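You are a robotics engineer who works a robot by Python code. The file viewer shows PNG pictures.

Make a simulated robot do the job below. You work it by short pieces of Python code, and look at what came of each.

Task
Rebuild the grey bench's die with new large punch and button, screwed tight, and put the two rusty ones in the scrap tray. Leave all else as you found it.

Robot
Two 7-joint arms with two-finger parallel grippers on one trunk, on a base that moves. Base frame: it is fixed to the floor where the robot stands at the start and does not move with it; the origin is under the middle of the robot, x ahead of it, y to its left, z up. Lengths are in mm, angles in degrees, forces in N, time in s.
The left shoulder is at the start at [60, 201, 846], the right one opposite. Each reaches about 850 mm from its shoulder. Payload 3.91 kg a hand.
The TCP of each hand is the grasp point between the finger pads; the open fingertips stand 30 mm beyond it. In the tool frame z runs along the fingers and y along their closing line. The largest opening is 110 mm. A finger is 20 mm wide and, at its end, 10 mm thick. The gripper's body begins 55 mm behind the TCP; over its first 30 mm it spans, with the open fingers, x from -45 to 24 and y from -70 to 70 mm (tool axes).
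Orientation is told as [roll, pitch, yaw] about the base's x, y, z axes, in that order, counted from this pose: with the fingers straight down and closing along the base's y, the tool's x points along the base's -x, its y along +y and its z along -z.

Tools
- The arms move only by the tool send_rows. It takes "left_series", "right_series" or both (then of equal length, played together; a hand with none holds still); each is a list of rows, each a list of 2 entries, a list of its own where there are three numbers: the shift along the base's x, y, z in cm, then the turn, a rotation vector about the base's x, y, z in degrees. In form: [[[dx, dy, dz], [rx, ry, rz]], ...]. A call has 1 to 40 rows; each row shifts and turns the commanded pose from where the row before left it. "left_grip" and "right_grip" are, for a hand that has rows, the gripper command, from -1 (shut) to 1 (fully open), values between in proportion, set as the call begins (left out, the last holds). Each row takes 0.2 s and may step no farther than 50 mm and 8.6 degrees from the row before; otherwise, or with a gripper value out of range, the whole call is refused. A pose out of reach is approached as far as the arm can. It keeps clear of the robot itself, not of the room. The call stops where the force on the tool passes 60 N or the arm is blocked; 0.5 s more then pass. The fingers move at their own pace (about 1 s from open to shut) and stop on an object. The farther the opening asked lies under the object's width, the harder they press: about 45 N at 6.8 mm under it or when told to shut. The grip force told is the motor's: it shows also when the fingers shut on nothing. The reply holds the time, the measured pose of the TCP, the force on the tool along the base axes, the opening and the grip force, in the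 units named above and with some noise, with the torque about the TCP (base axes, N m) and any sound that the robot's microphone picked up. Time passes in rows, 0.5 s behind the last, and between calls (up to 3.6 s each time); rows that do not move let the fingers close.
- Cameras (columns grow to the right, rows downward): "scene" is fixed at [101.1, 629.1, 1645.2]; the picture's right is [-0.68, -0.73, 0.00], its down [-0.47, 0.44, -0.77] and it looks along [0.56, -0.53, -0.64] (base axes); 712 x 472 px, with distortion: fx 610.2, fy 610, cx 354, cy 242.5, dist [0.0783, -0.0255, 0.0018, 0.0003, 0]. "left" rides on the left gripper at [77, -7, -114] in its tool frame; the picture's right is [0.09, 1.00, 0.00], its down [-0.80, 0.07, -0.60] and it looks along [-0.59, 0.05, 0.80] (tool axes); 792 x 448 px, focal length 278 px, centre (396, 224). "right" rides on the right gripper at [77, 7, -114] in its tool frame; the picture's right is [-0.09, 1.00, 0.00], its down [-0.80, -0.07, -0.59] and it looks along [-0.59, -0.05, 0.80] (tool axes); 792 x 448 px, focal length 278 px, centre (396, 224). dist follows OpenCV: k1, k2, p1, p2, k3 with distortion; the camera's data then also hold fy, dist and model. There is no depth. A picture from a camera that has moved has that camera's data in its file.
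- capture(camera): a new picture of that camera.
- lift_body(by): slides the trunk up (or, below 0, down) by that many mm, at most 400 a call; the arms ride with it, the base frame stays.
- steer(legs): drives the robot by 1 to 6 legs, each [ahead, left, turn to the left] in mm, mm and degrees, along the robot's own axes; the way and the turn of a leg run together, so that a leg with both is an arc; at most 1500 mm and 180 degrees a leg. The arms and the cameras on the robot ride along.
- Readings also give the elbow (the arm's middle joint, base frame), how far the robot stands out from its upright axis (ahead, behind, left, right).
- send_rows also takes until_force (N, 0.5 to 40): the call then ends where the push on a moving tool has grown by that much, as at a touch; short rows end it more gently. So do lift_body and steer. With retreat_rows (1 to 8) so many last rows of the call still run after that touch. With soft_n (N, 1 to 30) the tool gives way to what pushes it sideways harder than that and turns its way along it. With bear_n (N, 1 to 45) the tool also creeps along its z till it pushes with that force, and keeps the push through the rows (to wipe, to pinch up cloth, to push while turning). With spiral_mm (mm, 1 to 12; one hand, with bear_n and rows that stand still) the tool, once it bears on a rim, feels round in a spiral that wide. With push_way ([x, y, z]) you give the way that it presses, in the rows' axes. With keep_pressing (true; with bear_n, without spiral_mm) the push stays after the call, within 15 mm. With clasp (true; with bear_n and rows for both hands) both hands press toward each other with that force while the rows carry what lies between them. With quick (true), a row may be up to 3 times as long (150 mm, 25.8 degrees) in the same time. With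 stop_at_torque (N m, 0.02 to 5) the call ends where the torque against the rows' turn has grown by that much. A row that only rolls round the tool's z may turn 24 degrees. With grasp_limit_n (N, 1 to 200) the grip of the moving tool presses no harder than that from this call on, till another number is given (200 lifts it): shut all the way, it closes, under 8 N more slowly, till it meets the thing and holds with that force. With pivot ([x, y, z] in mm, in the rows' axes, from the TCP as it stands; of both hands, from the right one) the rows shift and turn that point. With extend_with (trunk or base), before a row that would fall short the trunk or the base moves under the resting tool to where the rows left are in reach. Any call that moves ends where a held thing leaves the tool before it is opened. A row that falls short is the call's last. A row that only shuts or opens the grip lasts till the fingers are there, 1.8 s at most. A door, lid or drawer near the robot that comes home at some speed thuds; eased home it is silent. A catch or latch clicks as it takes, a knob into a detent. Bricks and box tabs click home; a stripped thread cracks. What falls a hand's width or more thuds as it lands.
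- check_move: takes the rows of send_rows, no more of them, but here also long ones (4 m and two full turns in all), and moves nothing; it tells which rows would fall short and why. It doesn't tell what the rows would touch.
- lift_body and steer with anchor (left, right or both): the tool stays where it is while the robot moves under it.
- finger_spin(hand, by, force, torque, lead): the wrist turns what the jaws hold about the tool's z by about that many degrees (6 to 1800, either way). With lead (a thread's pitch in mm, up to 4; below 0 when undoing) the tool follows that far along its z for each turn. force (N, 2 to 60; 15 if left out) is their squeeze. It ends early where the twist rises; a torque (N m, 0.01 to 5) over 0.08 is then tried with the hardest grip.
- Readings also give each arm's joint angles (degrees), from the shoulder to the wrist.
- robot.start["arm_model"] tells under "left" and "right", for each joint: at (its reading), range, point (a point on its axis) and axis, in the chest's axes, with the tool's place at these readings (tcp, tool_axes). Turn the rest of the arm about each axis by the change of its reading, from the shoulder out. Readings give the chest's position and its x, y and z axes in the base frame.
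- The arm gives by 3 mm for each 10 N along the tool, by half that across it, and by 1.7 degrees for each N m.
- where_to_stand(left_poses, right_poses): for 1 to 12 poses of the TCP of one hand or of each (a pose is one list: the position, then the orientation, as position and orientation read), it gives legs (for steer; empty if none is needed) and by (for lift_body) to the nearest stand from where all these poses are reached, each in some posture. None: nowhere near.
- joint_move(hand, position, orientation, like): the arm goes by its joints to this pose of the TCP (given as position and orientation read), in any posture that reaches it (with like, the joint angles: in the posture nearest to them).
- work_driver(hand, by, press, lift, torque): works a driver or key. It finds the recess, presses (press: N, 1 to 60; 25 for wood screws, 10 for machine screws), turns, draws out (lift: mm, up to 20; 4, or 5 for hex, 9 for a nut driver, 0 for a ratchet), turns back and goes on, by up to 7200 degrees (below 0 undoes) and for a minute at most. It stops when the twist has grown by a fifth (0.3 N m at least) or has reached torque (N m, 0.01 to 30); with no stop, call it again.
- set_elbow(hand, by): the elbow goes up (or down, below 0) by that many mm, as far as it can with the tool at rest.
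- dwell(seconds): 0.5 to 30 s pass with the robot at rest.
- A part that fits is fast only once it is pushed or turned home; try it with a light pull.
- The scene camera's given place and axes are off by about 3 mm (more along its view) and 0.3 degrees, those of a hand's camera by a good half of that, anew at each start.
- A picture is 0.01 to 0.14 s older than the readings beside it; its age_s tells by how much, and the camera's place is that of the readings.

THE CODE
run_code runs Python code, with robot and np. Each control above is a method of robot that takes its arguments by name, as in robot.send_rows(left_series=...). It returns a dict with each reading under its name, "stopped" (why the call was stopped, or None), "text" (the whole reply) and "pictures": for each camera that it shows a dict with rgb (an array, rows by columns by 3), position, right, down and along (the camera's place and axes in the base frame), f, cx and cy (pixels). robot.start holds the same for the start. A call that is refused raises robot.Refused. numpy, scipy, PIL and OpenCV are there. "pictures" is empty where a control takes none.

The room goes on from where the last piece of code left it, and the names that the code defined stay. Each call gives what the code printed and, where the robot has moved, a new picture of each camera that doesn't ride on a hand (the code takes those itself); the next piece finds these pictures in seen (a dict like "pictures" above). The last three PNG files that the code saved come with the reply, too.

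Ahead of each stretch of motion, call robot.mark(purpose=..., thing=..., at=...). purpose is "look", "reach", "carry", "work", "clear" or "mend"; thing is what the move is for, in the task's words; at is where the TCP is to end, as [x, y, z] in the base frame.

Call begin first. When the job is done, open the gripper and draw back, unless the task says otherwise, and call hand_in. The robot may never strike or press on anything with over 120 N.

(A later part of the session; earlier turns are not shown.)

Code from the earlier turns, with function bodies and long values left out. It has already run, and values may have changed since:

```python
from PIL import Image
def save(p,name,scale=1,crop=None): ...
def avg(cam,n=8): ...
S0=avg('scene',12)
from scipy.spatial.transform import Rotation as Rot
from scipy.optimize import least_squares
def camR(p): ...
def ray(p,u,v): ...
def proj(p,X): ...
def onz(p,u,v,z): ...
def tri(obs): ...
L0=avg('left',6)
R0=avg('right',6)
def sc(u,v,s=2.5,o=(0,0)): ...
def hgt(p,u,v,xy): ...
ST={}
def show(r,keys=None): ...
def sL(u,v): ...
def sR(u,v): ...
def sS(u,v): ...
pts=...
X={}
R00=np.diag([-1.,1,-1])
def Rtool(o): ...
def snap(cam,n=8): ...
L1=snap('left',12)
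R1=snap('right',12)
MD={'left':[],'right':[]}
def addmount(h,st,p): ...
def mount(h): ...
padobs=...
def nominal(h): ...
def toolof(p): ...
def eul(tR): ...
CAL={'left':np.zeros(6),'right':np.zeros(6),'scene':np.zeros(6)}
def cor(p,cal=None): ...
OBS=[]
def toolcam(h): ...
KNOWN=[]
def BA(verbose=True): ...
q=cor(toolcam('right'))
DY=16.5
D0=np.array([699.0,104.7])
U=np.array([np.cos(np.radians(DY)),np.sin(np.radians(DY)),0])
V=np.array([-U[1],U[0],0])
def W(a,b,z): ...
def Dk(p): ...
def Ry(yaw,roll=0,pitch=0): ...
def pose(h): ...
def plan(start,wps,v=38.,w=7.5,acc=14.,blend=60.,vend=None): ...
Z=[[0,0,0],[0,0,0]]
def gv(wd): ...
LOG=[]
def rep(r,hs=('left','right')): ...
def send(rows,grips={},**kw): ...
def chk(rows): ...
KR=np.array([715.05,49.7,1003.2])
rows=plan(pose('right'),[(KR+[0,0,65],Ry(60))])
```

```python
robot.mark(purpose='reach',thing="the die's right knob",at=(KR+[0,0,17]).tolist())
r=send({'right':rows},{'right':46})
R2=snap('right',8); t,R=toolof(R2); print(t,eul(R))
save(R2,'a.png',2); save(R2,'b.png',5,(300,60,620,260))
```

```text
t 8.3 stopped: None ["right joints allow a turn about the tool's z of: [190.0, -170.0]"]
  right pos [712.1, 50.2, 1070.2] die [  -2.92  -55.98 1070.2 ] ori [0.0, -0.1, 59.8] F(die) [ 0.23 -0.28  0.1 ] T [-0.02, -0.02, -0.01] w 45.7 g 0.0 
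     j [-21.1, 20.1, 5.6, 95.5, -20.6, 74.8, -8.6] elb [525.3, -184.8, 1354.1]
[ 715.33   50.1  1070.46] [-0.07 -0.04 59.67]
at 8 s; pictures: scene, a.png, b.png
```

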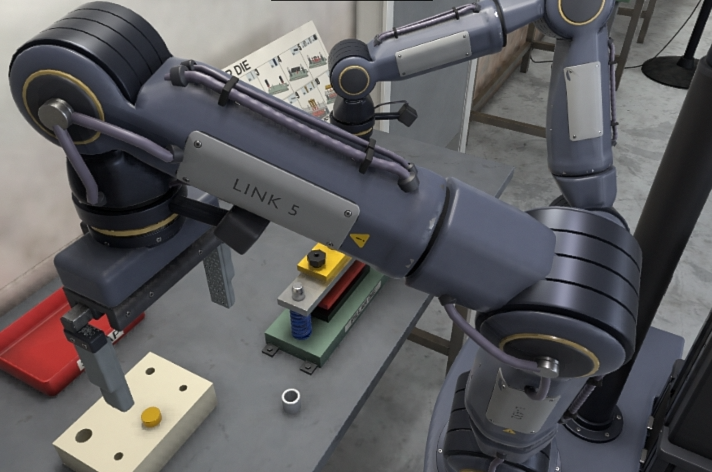

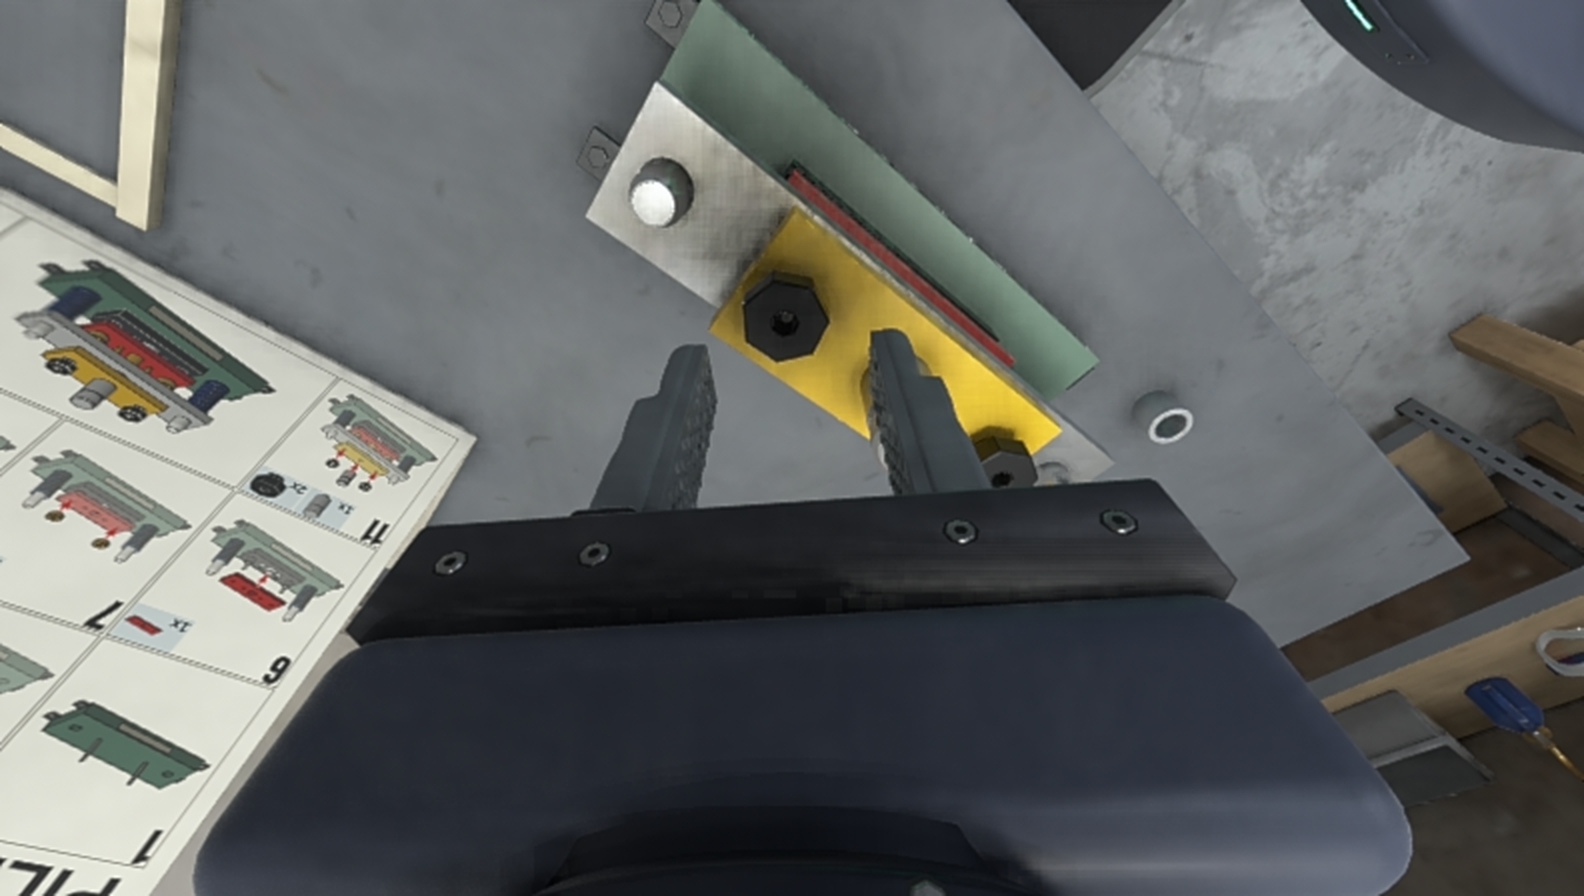

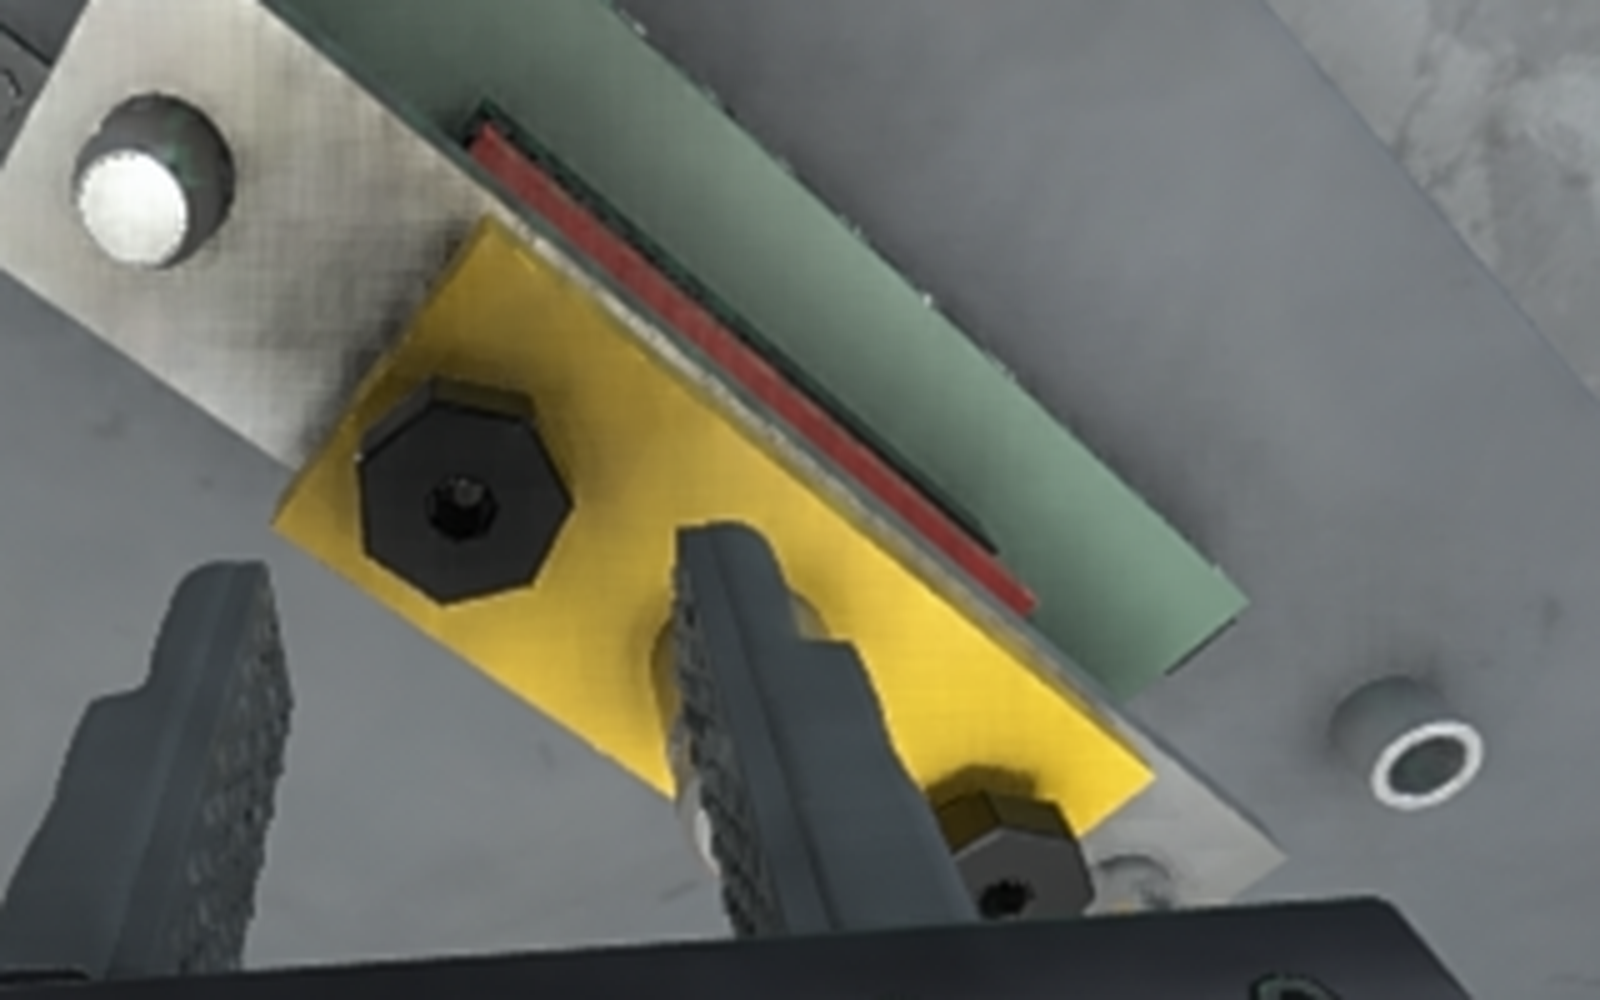

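```python
for i in range(2):
    r=robot.dwell(seconds=0.5); rep(r); 
    for h in('left','right'):
        t,R=pose(h); print(h,t,eul(R))
save(R2,'a.png',8,(280,30,440,190))
im=Image.fromarray(R2['rgb']).crop((0,90,245,448)).rotate(180).resize((980,1432),Image.LANCZOS); im.save('c.png')
```

```text
t 8.8 stopped: None []
  left pos [443.6, 502.7, 1288.2] die [-131.84  454.15 1288.2 ] ori [-0.1, 0.1, 17.4] F(die) [ 0.51  0.68 -0.7 ] T [0.0, -0.01, -0.01] w 109.9 g 0.1 
     j [11.3, -5.0, 1.1, 64.9, -21.7, 114.9, -20.4] elb [216.4, 328.1, 1363.0]
  right pos [712.3, 50.3, 1070.2] die [  -2.7   -55.94 1070.2 ] ori [0.0, 0.0, 59.8] F(die) [0.03 0.1  0.6 ] T [0.0, 0.0, -0.02] w 45.7 g 0.0 
     j [-21.1, 20.1, 5.6, 95.5, -20.6, 74.8, -8.6] elb [525.3, -184.8, 1354.1]
left [ 442.99  503.84 1288.17] [-0.1   0.09 17.49]
right [ 715.6    50.18 1070.33] [-0.06 -0.02 59.67]
t 9.3 stopped: None []
  left pos [443.7, 502.7, 1288.2] die [-131.75  454.12 1288.2 ] ori [-0.1, 0.1, 17.4] F(die) [ 0.6 -0.8  0. ] T [0.05, 0.02, 0.01] w 109.9 g 0.0 
     j [11.3, -5.0, 1.1, 64.9, -21.7, 114.9, -20.4] elb [216.4, 328.1, 1363.0]
  right pos [712.2, 50.3, 1070.2] die [  -2.79  -55.91 1070.2 ] ori [0.0, 0.0, 59.8] F(die) [-1.16  0.66  0.  ] T [0.02, 0.01, 0.03] w 45.7 g 0.1 
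     j [-21.1, 20.1, 5.6, 95.5, -20.6, 74.8, -8.6] elb [525.3, -184.8, 1354.1]
left [ 442.97  503.83 1288.06] [-0.1   0.1  17.49]
right [ 715.49   50.18 1070.33] [-0.06 -0.02 59.67]
at 9 s; pictures: scene, a.png, c.png
```

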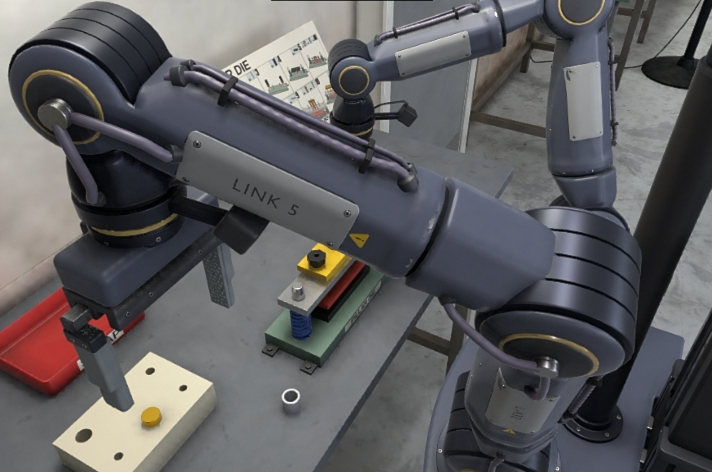

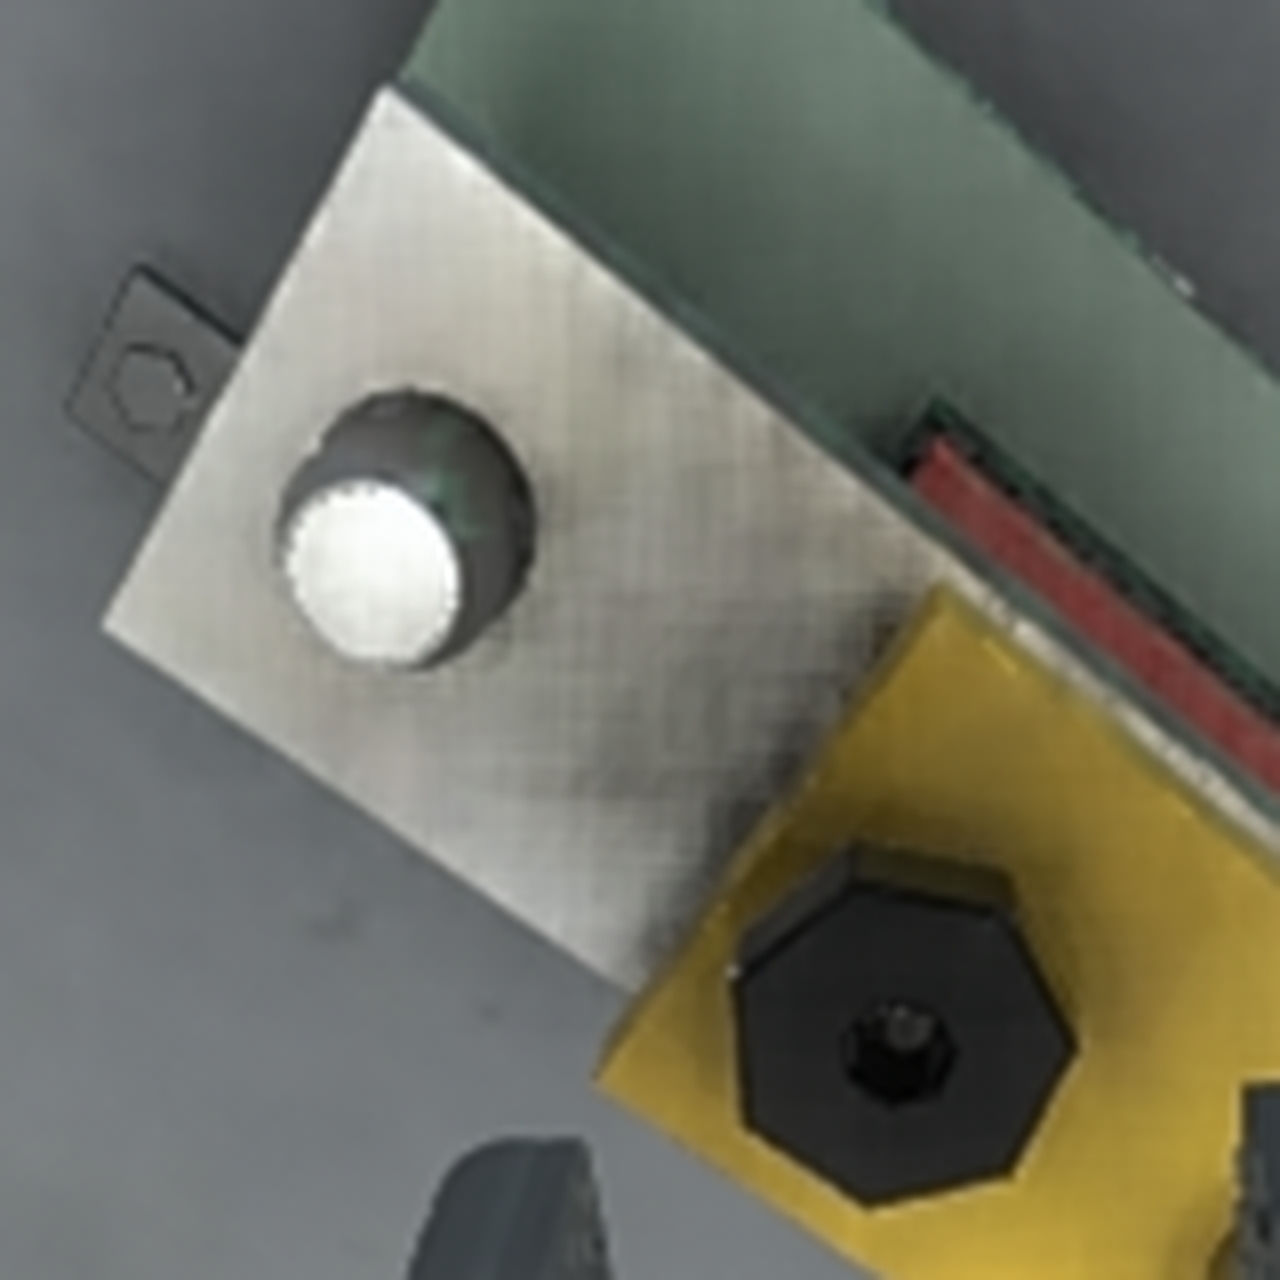

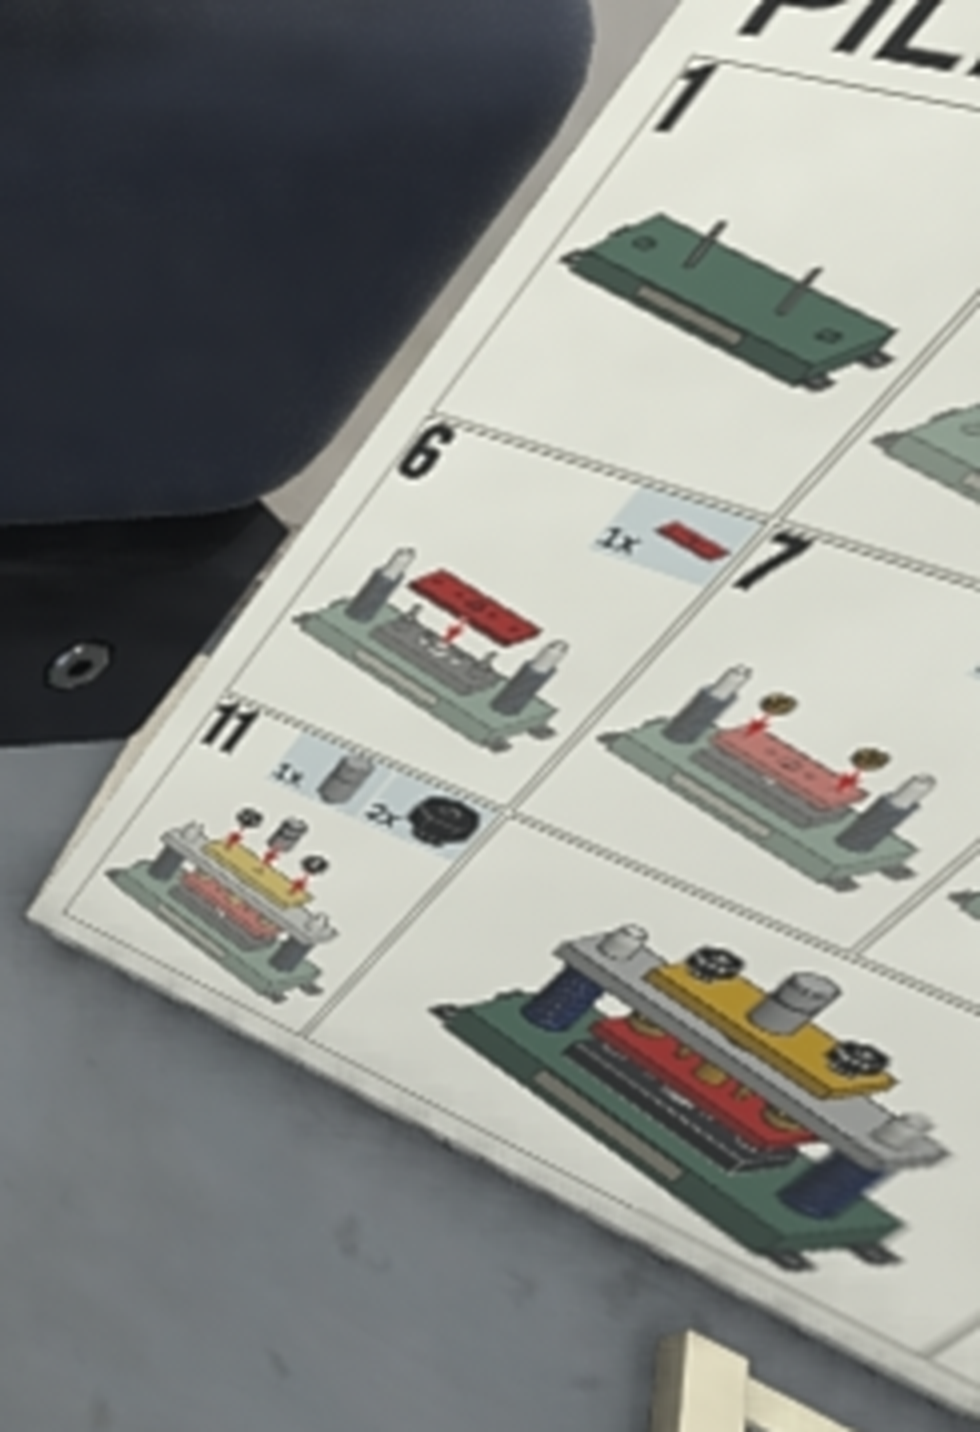

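```python
def s8(u,v): return (u/8+280,v/8+30)
def s5(u,v): return (u/5+300,v/5+60)
hept=[(733,978),(852,880),(1003,905),(1078,1047),(1014,1176),(868,1208),(743,1124)]
hp=np.array([onz(cor(R2),*s8(*h),1003.5) for h in hept]); c=hp.mean(0); print('knob',c,np.linalg.norm(hp-c,axis=1),np.degrees(np.arctan2(hp[:,1]-c[1],hp[:,0]-c[0])))
kc=proj(cor(R2),c)[0]
OBS+= [(R2,'knobR',*kc,0.2),(R2,'pilR',*s8(373,573),0.4),(R2,'holdFR',*s8(386,84),0.3),(R2,'yelFR',*s8(936,603),0.4),(R2,'yelFL',*s5(1156,775),0.3),(R2,'holdFL',*s5(1288,858),0.3),
 (R2,'baseFL',*s5(1250,603),0.3),(R2,'button',*s5(1426,765),0.3),(R2,'knobL',*s5(1005,898),0.5),(R2,'yelBR',*s8(594,1079),0.3),(R1,'yelBR',345/7+280,731/7+85,0.35),(R2,'redFR',*s8(935,443),0.6)]
OBS[:]=[o for o in OBS if not(o[1]=='redFL' and o[0] is S0) and o[1]!='baseBL']
PAD=[]
for h in padobs:
    for (x,y),uv in padobs[h].items(): PAD.append((h,np.sign(x),y,uv,0.35))
PAD+=[('right',1,-22.85,s8(583,1139),0.35),('right',1,22.85,s8(1243,1085),0.35),('right',-1,-22.85,s5(294,702),0.5)]
LEVEL=[['knobL','knobR'],['pilL','pilR'],['yelFL','yelFR','yelBL','yelBR'],['holdFL','holdFR','holdBL'],['baseFL','baseFR'],['h1','h2','h3','h4','rc']]
VD={}
def cor(p,cal=None,vd=None):
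    d=(cal or CAL)[p['cam']]; R=camR(p); q=dict(p)
    q['position']=np.array(p['position'])+R.T@d[:3]+(vd if vd is not None else 0)
    q['right'],q['down'],q['along']=Rot.from_rotvec(np.radians(d[3:])).as_matrix()@R
    return q
def BA(verbose=True,sv=0.4):
    names=sorted({o[1] for o in OBS}); idx={n:i for i,n in enumerate(names)}
    X0=np.array([X[n] if n in X else tri([(cor(o[0]),o[2],o[3]) for o in OBS if o[1]==n])[0] for n in names])
    views={}
    for o in OBS: views.setdefault(id(o[0]),[]).append(o)
    nv=len(views)
    x0=np.r_[CAL['left'],CAL['right'],CAL['scene'],9.5,30,0,np.zeros(3*nv),X0.ravel()]
    def f(x):
        cal={'left':x[:6],'right':x[6:12],'scene':x[12:18]}; a,zt,dw=x[18:21]; vd=x[21:21+3*nv].reshape(-1,3); P_=x[21+3*nv:].reshape(-1,3); res=[vd.ravel()/sv]
        for i,os_ in enumerate(views.values()):
            q=cor(os_[0][0],cal,vd[i]); uv=proj(q,P_[[idx[o[1]] for o in os_]])
            res.append(((uv-np.array([o[2:4] for o in os_]))/np.array([o[4] for o in os_])[:,None]).ravel())
        for h in('left','right'):
            q=cor(toolcam(h),cal)
            for hh,sx,yy,uv,sg in PAD:
                if hh==h: res.append((proj(q,[sx*a,yy+np.sign(yy)*dw,zt])[0]-uv)/sg)
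            res.append(cal[h]/np.r_[[1.7]*3,[0.2]*3])
        res.append(cal['scene']/np.r_[3,3,5,[0.3]*3]); res.append([(a-9.7)/0.7,(zt-30)/0.7,dw/0.3])
        for g in LEVEL:
            z=P_[[idx[n] for n in g],2]; res.append((z-z.mean())/0.25)
        for n,a_,val,sg in KNOWN: res.append([(P_[idx[n]]@np.array(a_)-val)/sg])
        return np.concatenate(res)
    s=least_squares(f,x0,loss='soft_l1'); x=s.x
    CAL['left'],CAL['right'],CAL['scene']=x[:6],x[6:12],x[12:18]
    for i,k in enumerate(views): VD[k]=x[21+3*i:24+3*i]
    for n in names: X[n]=x[21+3*nv:].reshape(-1,3)[idx[n]]
    print(CAL,x[18:21],'rms',np.sqrt(np.mean(s.fun**2)),'views',list(VD.values()))
    if verbose:
        for n in names: print(n,X[n],Dk(X[n]),[np.round(proj(cor(o[0],vd=VD[id(o[0])]),X[n])[0]-o[2:4],1).tolist() for o in OBS if o[1]==n])
BA()
hp=np.array([onz(cor(R2),*s8(*h),X['knobR'][2]) for h in hept]); c=hp.mean(0); print('knob',c,np.linalg.norm(hp-c,axis=1),np.degrees(np.arctan2(hp[:,1]-c[1],hp[:,0]-c[0])))
print('stud top',hgt(cor(R2),*s8(908,1025),c[:2]), 'knob side bottom',hgt(cor(R2),*s8(858,845),hp[1,:2]))
```

```text
knob [ 718.1    50.29 1003.5 ] [15.55 15.47 15.61 15.63 15.96 15.66 15.62] [ -60.08 -111.22 -159.85  145.45   94.95   43.82   -8.55]
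{'left': array([-0.88,  0.89,  2.57,  0.16,  0.06,  0.12]), 'right': array([-0.02,  0.78, -2.08, -0.2 , -0.15, -0.04]), 'scene': array([ 0.9 ,  0.37,  0.25, -0.1 , -0.18, -0.32])} [ 9.51 30.12  0.63] rms 0.7336718370266991 views [array([0.26, 0.05, 0.18]), array([-0.01,  0.73,  0.27]), array([-0.01, -0.01, -0.01]), array([ 0.19, -0.26, -0.18]), array([-0.9 , -0.19, -0.27])]
baseFL [605.26 228.46 876.4 ] [-54.73 145.29 876.4 ] [[0.0, -0.0], [0.0, 0.0], [-0.3, -0.1], [0.0, -0.2]]
baseFR [690.02 -47.69 876.38] [ -51.89 -143.56  876.38] [[-0.2, -0.4], [0.0, 0.3], [-0.3, 0.2]]
boltFL [618.1  244.18 855.63] [-37.96 156.71 855.63] [[0.3, -0.0], [-0.0, 0.1], [0.2, -0.1]]
button [580.69 307.89 873.53] [-55.73 228.42 873.53] [[0.2, -0.1], [-0.1, 0.0], [-0.2, -0.2], [0.1, -0.1]]
h1 [685.8  423.96 900.58] [ 78.02 309.87 900.58] [[0.0, -0.1], [0.1, 0.1], [-0.1, -0.1], [0.1, 0.1]]
h2 [649.42 542.79 900.65] [ 76.89 434.14 900.65] [[-0.1, -0.0], [-0.1, 0.1], [0.1, 0.0], [0.0, -0.3]]
h3 [711.26 561.81 900.69] [141.58 434.81 900.69] [[-0.0, 0.2], [-0.3, 0.1], [0.0, -0.1], [0.1, 0.1]]
h4 [729.79 502.49 900.67] [142.5  372.66 900.67] [[0.1, 0.2], [-0.2, 0.1], [0.1, 0.2]]
holdBL [687.   242.58 959.92] [ 27.65 135.61 959.92] [[0.4, -0.1], [-0.1, -0.3], [-0.1, -0.8]]
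holdFL [634.02 226.91 959.86] [-27.59 135.63 959.86] [[-0.0, 0.5], [0.0, -0.2], [-0.6, -0.4], [0.1, -0.2]]
holdFR [713.2  -31.14 959.93] [ -24.97 -134.28  959.93] [[-0.0, -0.5], [0.0, -0.2], [-0.1, 0.0], [-0.1, 0.1]]
knobL [ 683.02  161.21 1003.79] [   0.73   58.72 1003.79] [[-0.2, -0.0], [0.3, 0.6], [0.2, 0.4], [-0.1, -0.0]]
knobR [ 717.03   49.93 1003.81] [   1.74  -57.64 1003.81] [[0.1, 0.1], [-0.4, 0.2], [0.4, 0.1], [0.0, -0.0]]
pilL [666.5  215.71 983.97] [  0.36 115.67 983.97] [[-0.3, 0.1], [0.2, 0.3], [0.2, 0.4]]
pilR [733.57  -4.39 984.03] [   2.16 -114.41  984.03] [[0.4, 0.8], [0.0, -0.2], [0.9, -0.5], [0.0, -0.1]]
punch [667.97 482.54 911.2 ] [ 77.56 371.09 911.2 ] [[-0.2, 0.4], [0.1, 0.1], [0.2, 0.3]]
rc [663.   387.59 900.56] [ 45.83 281.46 900.56] [[-0.2, -0.3], [0.1, -0.2], [-1.1, -0.1], [0.5, 0.1]]
redFL [650.6 169.5 913.6] [-28.01  75.88 913.6 ] [[-0.0, 0.2], [-0.0, -0.2]]
redFR [695.39  25.37 917.1 ] [-25.99 -75.04 917.1 ] [[-0.0, -0.9], [-0.5, 0.5], [0.1, 0.2], [0.1, 0.9]]
shank [ 700.57  105.56 1027.41] [   1.75    0.38 1027.41] [[0.0, 0.7], [0.0, -0.1], [0.4, 0.0]]
yelBL [705.42 185.47 983.73] [ 29.09  75.63 983.73] [[0.1, -0.2], [-0.2, -0.0], [-0.2, 0.1]]
yelBR [748.58  42.1  983.73] [ 29.76 -74.11 983.73] [[-0.1, -0.0], [0.6, -0.4]]
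yelFL [651.4  169.17 983.66] [-27.33  75.33 983.66] [[-0.2, 0.1], [0.5, 0.5], [-0.1, 0.1], [0.0, -0.2]]
yelFR [695.82  25.66 983.6 ] [-25.49 -74.89 983.6 ] [[-0.0, -0.0], [-0.3, -0.2], [-0.0, -0.2], [0.1, 0.2]]
knob [ 718.02   50.2  1003.81] [15.64 15.57 15.71 15.71 16.06 15.77 15.71] [ -60.03 -111.14 -159.69  145.56   95.01   43.94   -8.42]
stud top [717.4   50.66 998.42] knob side bottom [712.18  35.87 995.02]
at 9 s; pictures: none, as the robot has not moved
```

```python
def goto(h,wps,grip=None,go=True,**kw):
    pk={k:kw.pop(k) for k in('v','w','acc','blend') if k in kw}
    rows=plan(pose(h),wps,**pk)
    if not go: chk({h:rows}); return rows
    r=send({h:rows},{} if grip is None else {h:grip},**kw); t,R=pose(h); print('   cam-pose',t,'die',Dk(t),eul(R)); return r
goto('right',[([717.9,50.2,1045],None),([717.9,50.2,1020],Ry(60))],v=20,acc=10)
R3=snap('right',8); save(R3,'a.png',8,(320,130,480,260))
```

```text
t 10.5 stopped: None ["right joints allow a turn about the tool's z of: [250.0, -200.0]"]
  right pos [715.7, 48.4, 1019.8] die [   0.02  -58.72 1019.8 ] ori [0.0, 0.2, 60.3] F(die) [-0.41  0.02  0.1 ] T [-0.01, 0.0, 0.01] w 45.7 g 0.1 
     j [-19.4, 23.3, 4.6, 101.0, -22.1, 65.9, -8.2] elb [540.3, -177.3, 1353.0]
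   cam-pose [ 716.63   48.45 1018.54] die [   0.92  -58.94 1018.54] [-0.01  0.12 60.26]
at 11 s; pictures: scene, a.png
```

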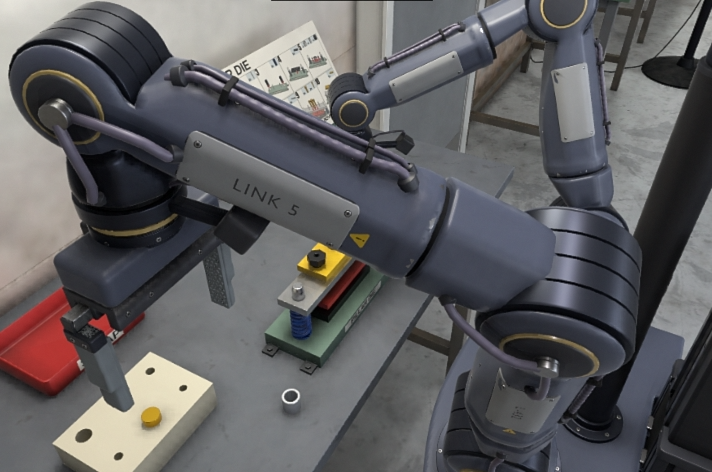

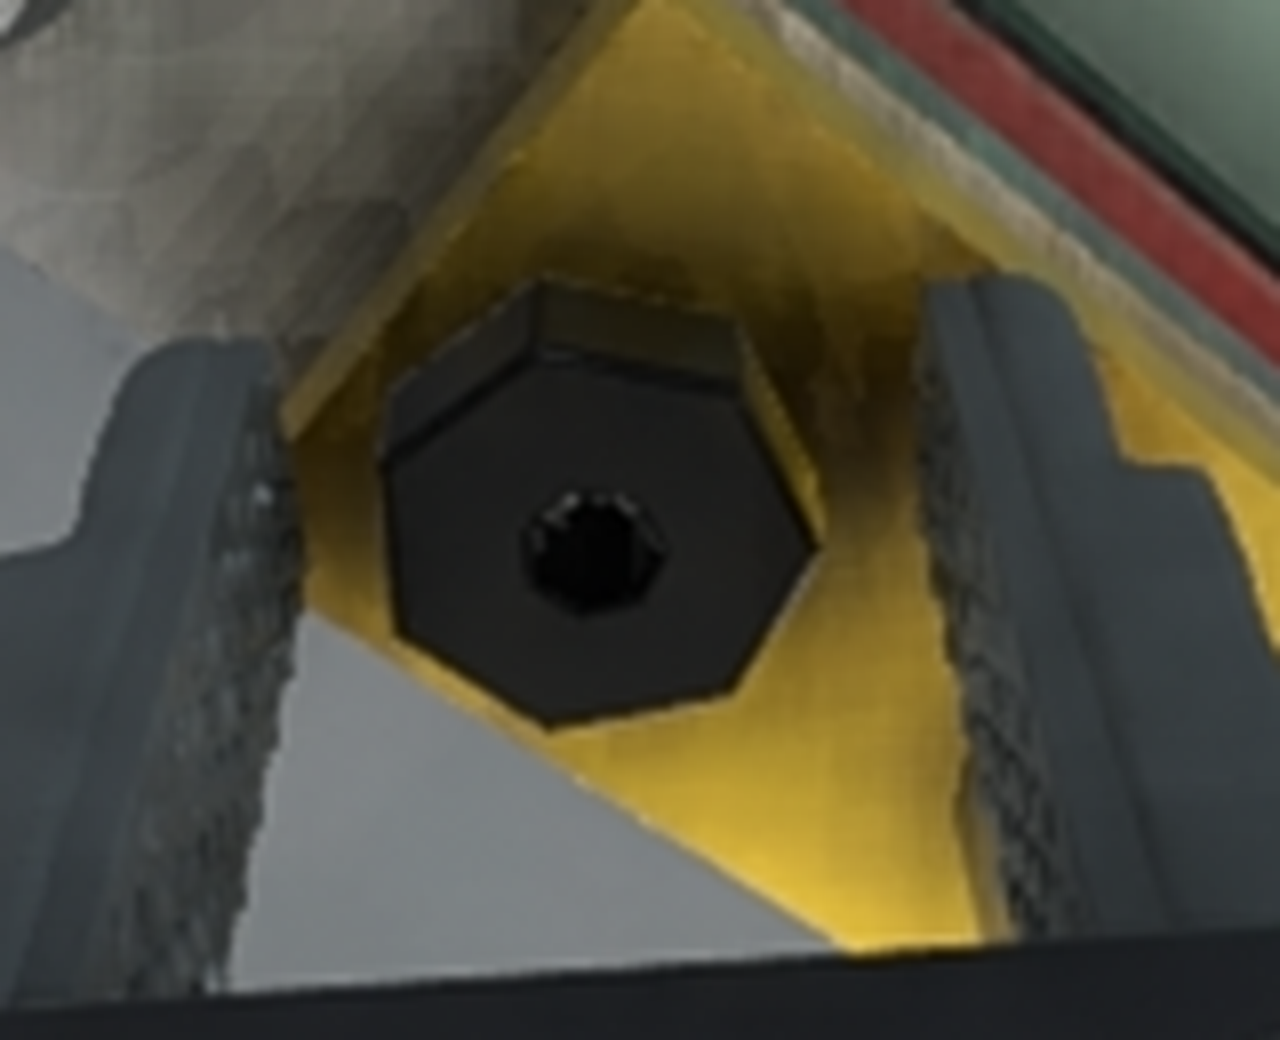

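```python
def s8b(u,v): return (u/8+320,v/8+130)
hept3=[(381,462),(534,352),(742,388),(820,547),(733,695),(550,731),(394,634)]
def intool(p,pts_,rad):
    q=cor(toolcam(p['cam']))
    def ring(z): 
        P_=np.array([onz(q,u,v,z) for u,v in pts_]); c=P_.mean(0); return c,np.linalg.norm(P_-c,axis=1).mean()
    c1,r1=ring(0);c2,r2=ring(50); z=50*(rad-r1)/(r2-r1); return ring(z)[0]
hp3=np.array([onz(cor(R3),*s8b(*h),1003.8) for h in hept3]); c3=hp3.mean(0); print(c3,np.linalg.norm(hp3-c3,axis=1).mean(),np.linalg.norm(hp-c,axis=1).mean())
for a,b in zip(hept,hept3): print(tri([(cor(R2),*s8(*a)),(cor(R3),*s8b(*b))]))
for rad in(15.5,15.73,16): print(rad,intool(R2,[s8(*h) for h in hept],rad),intool(R3,[s8b(*h) for h in hept3],rad))
print(toolof(R2)[0],toolof(R3)[0])
```

```text
[ 717.66   48.85 1003.8 ] 15.631523759679808 15.739313550413641
(array([729.  ,  39.03, 994.31]), [0.4, 0.4])
(array([714.59,  37.76, 995.48]), [0.3, 0.3])
(array([703.9 ,  46.28, 999.26]), [0.2, 0.2])
(array([707.  ,  62.84, 994.28]), [0.1, 0.1])
(array([719.07,  69.93, 995.05]), [0.2, 0.2])
(array([732.13,  64.17, 996.04]), [0.3, 0.3])
(array([736.47,  50.28, 996.14]), [0.3, 0.3])
15.5 [-0.21 -2.05 63.89] [-0.18 -0.63 13.55]
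15.73 [-1.37 -2.18 66.57] [-1.34 -0.74 15.49]
16 [-2.73 -2.33 69.71] [-2.7  -0.87 17.75]
[ 715.33   50.1  1070.46] [ 716.63   48.45 1018.54]
at 11 s; pictures: none, as the robot has not moved
```

```python
def step(h,d=(0,0,0),rv=(0,0,0),n=1,grip=None,still=0,**kw):
    rows=[[(np.array(d,float)/10/n).round(5).tolist(),(np.array(rv,float)/n).round(5).tolist()]]*n+[Z]*still
    r=send({h:rows},{} if grip is None else {h:grip},**kw); t,R=pose(h); print('   cam-pose',t,'die',Dk(t),eul(R)); return r
step('right',[1.2,0.8,0.5],grip=37)
robot.mark(purpose='work',thing="the die's right knob",at=[717.9,50,1022])
r=robot.finger_spin(hand='right',by=-360,force=40,lead=-1.25); rep(r,['right'])
R4=snap('right',8); t,R=toolof(R4); print(t,eul(R)); save(R4,'a.png',8,(320,130,480,260))
```

```text
t 11.1 stopped: None ["right joints allow a turn about the tool's z of: [260.0, -200.0]"]
  right pos [717.6, 50.2, 1018.8] die [   2.36  -57.54 1018.8 ] ori [0.0, 0.2, 60.3] F(die) [ 1.11 -0.12 -0.1 ] T [-0.02, -0.03, -0.02] w 36.7 g 0.1 
     j [-19.5, 23.5, 4.6, 100.7, -22.1, 66.1, -8.2] elb [539.7, -173.8, 1352.3]
   cam-pose [ 716.8    49.82 1019.72] die [   1.48  -57.67 1019.72] [ 0.    0.2  60.27]
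t 34.2 stopped: None ['fingers rolled: -360.0', 'strokes: 3']
  right pos [715.4, 48.9, 1020.4] die [  -0.12  -58.16 1020.4 ] ori [0.3, -0.5, -119.4] F(die) [ 0.77 -0.23 -0.5 ] T [0.0, 0.02, 0.0] w 46.8 g 0.0 
     j [13.0, 31.2, 49.0, 100.6, -41.2, 76.0, -172.3] elb [604.1, -226.9, 1303.2]
[ 717.13   49.51 1019.86] [   0.24   -0.36 -119.39]
at 34 s; pictures: scene, a.png
```

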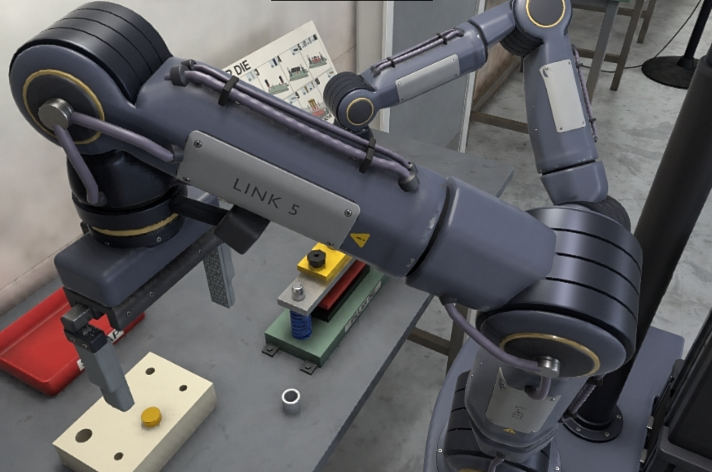

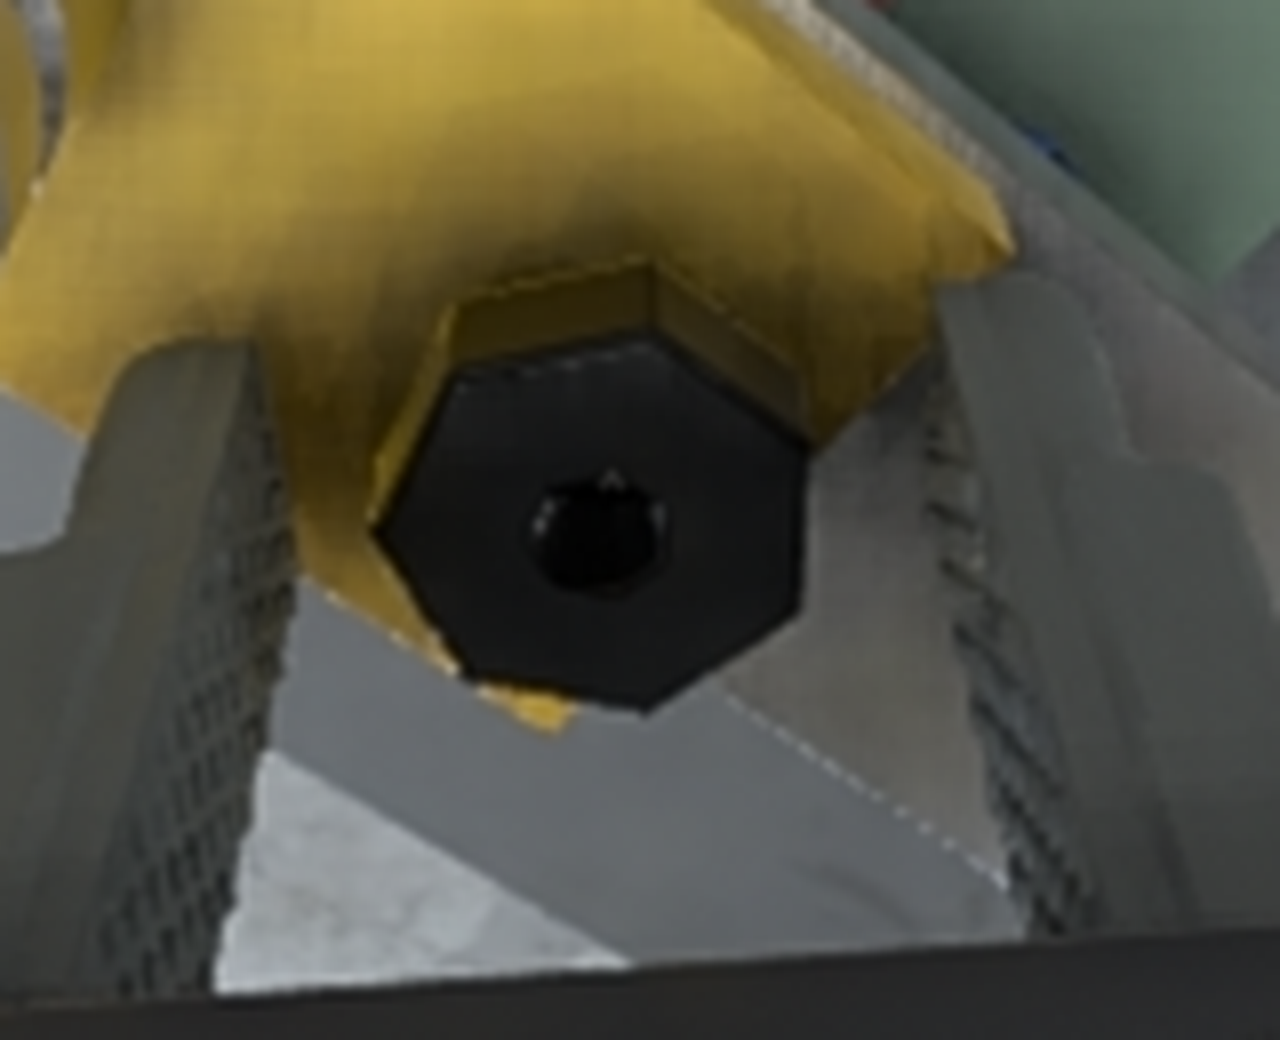

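```python
hept4=[(372,529),(455,369),(655,328),(810,448),(803,608),(647,715),(462,676)]
for rad in(15.5,15.73,16): print(rad,intool(R4,[s8b(*h) for h in hept4],rad))
hp4=np.array([onz(cor(R4),*s8b(*h),1005) for h in hept4]); c4=hp4.mean(0); print(c4,np.linalg.norm(hp4-c4,axis=1).mean(),np.degrees(np.arctan2(hp4[:,1]-c4[1],hp4[:,0]-c4[0])))
save(R4,'a.png',2)
save(R4,'b.png',5,(240,20,560,260)); save(R3,'c.png',5,(240,20,560,260))
```

```text
15.5 [ 0.72 -0.07 14.53]
15.73 [-0.42 -0.17 16.48]
16 [-1.77 -0.29 18.76]
[ 717.33   49.9  1005.  ] 15.56524601995994 [ 144.93   93.33   42.53   -9.94  -58.46 -112.22 -163.94]
at 34 s; pictures: a.png, b.png, c.png
```

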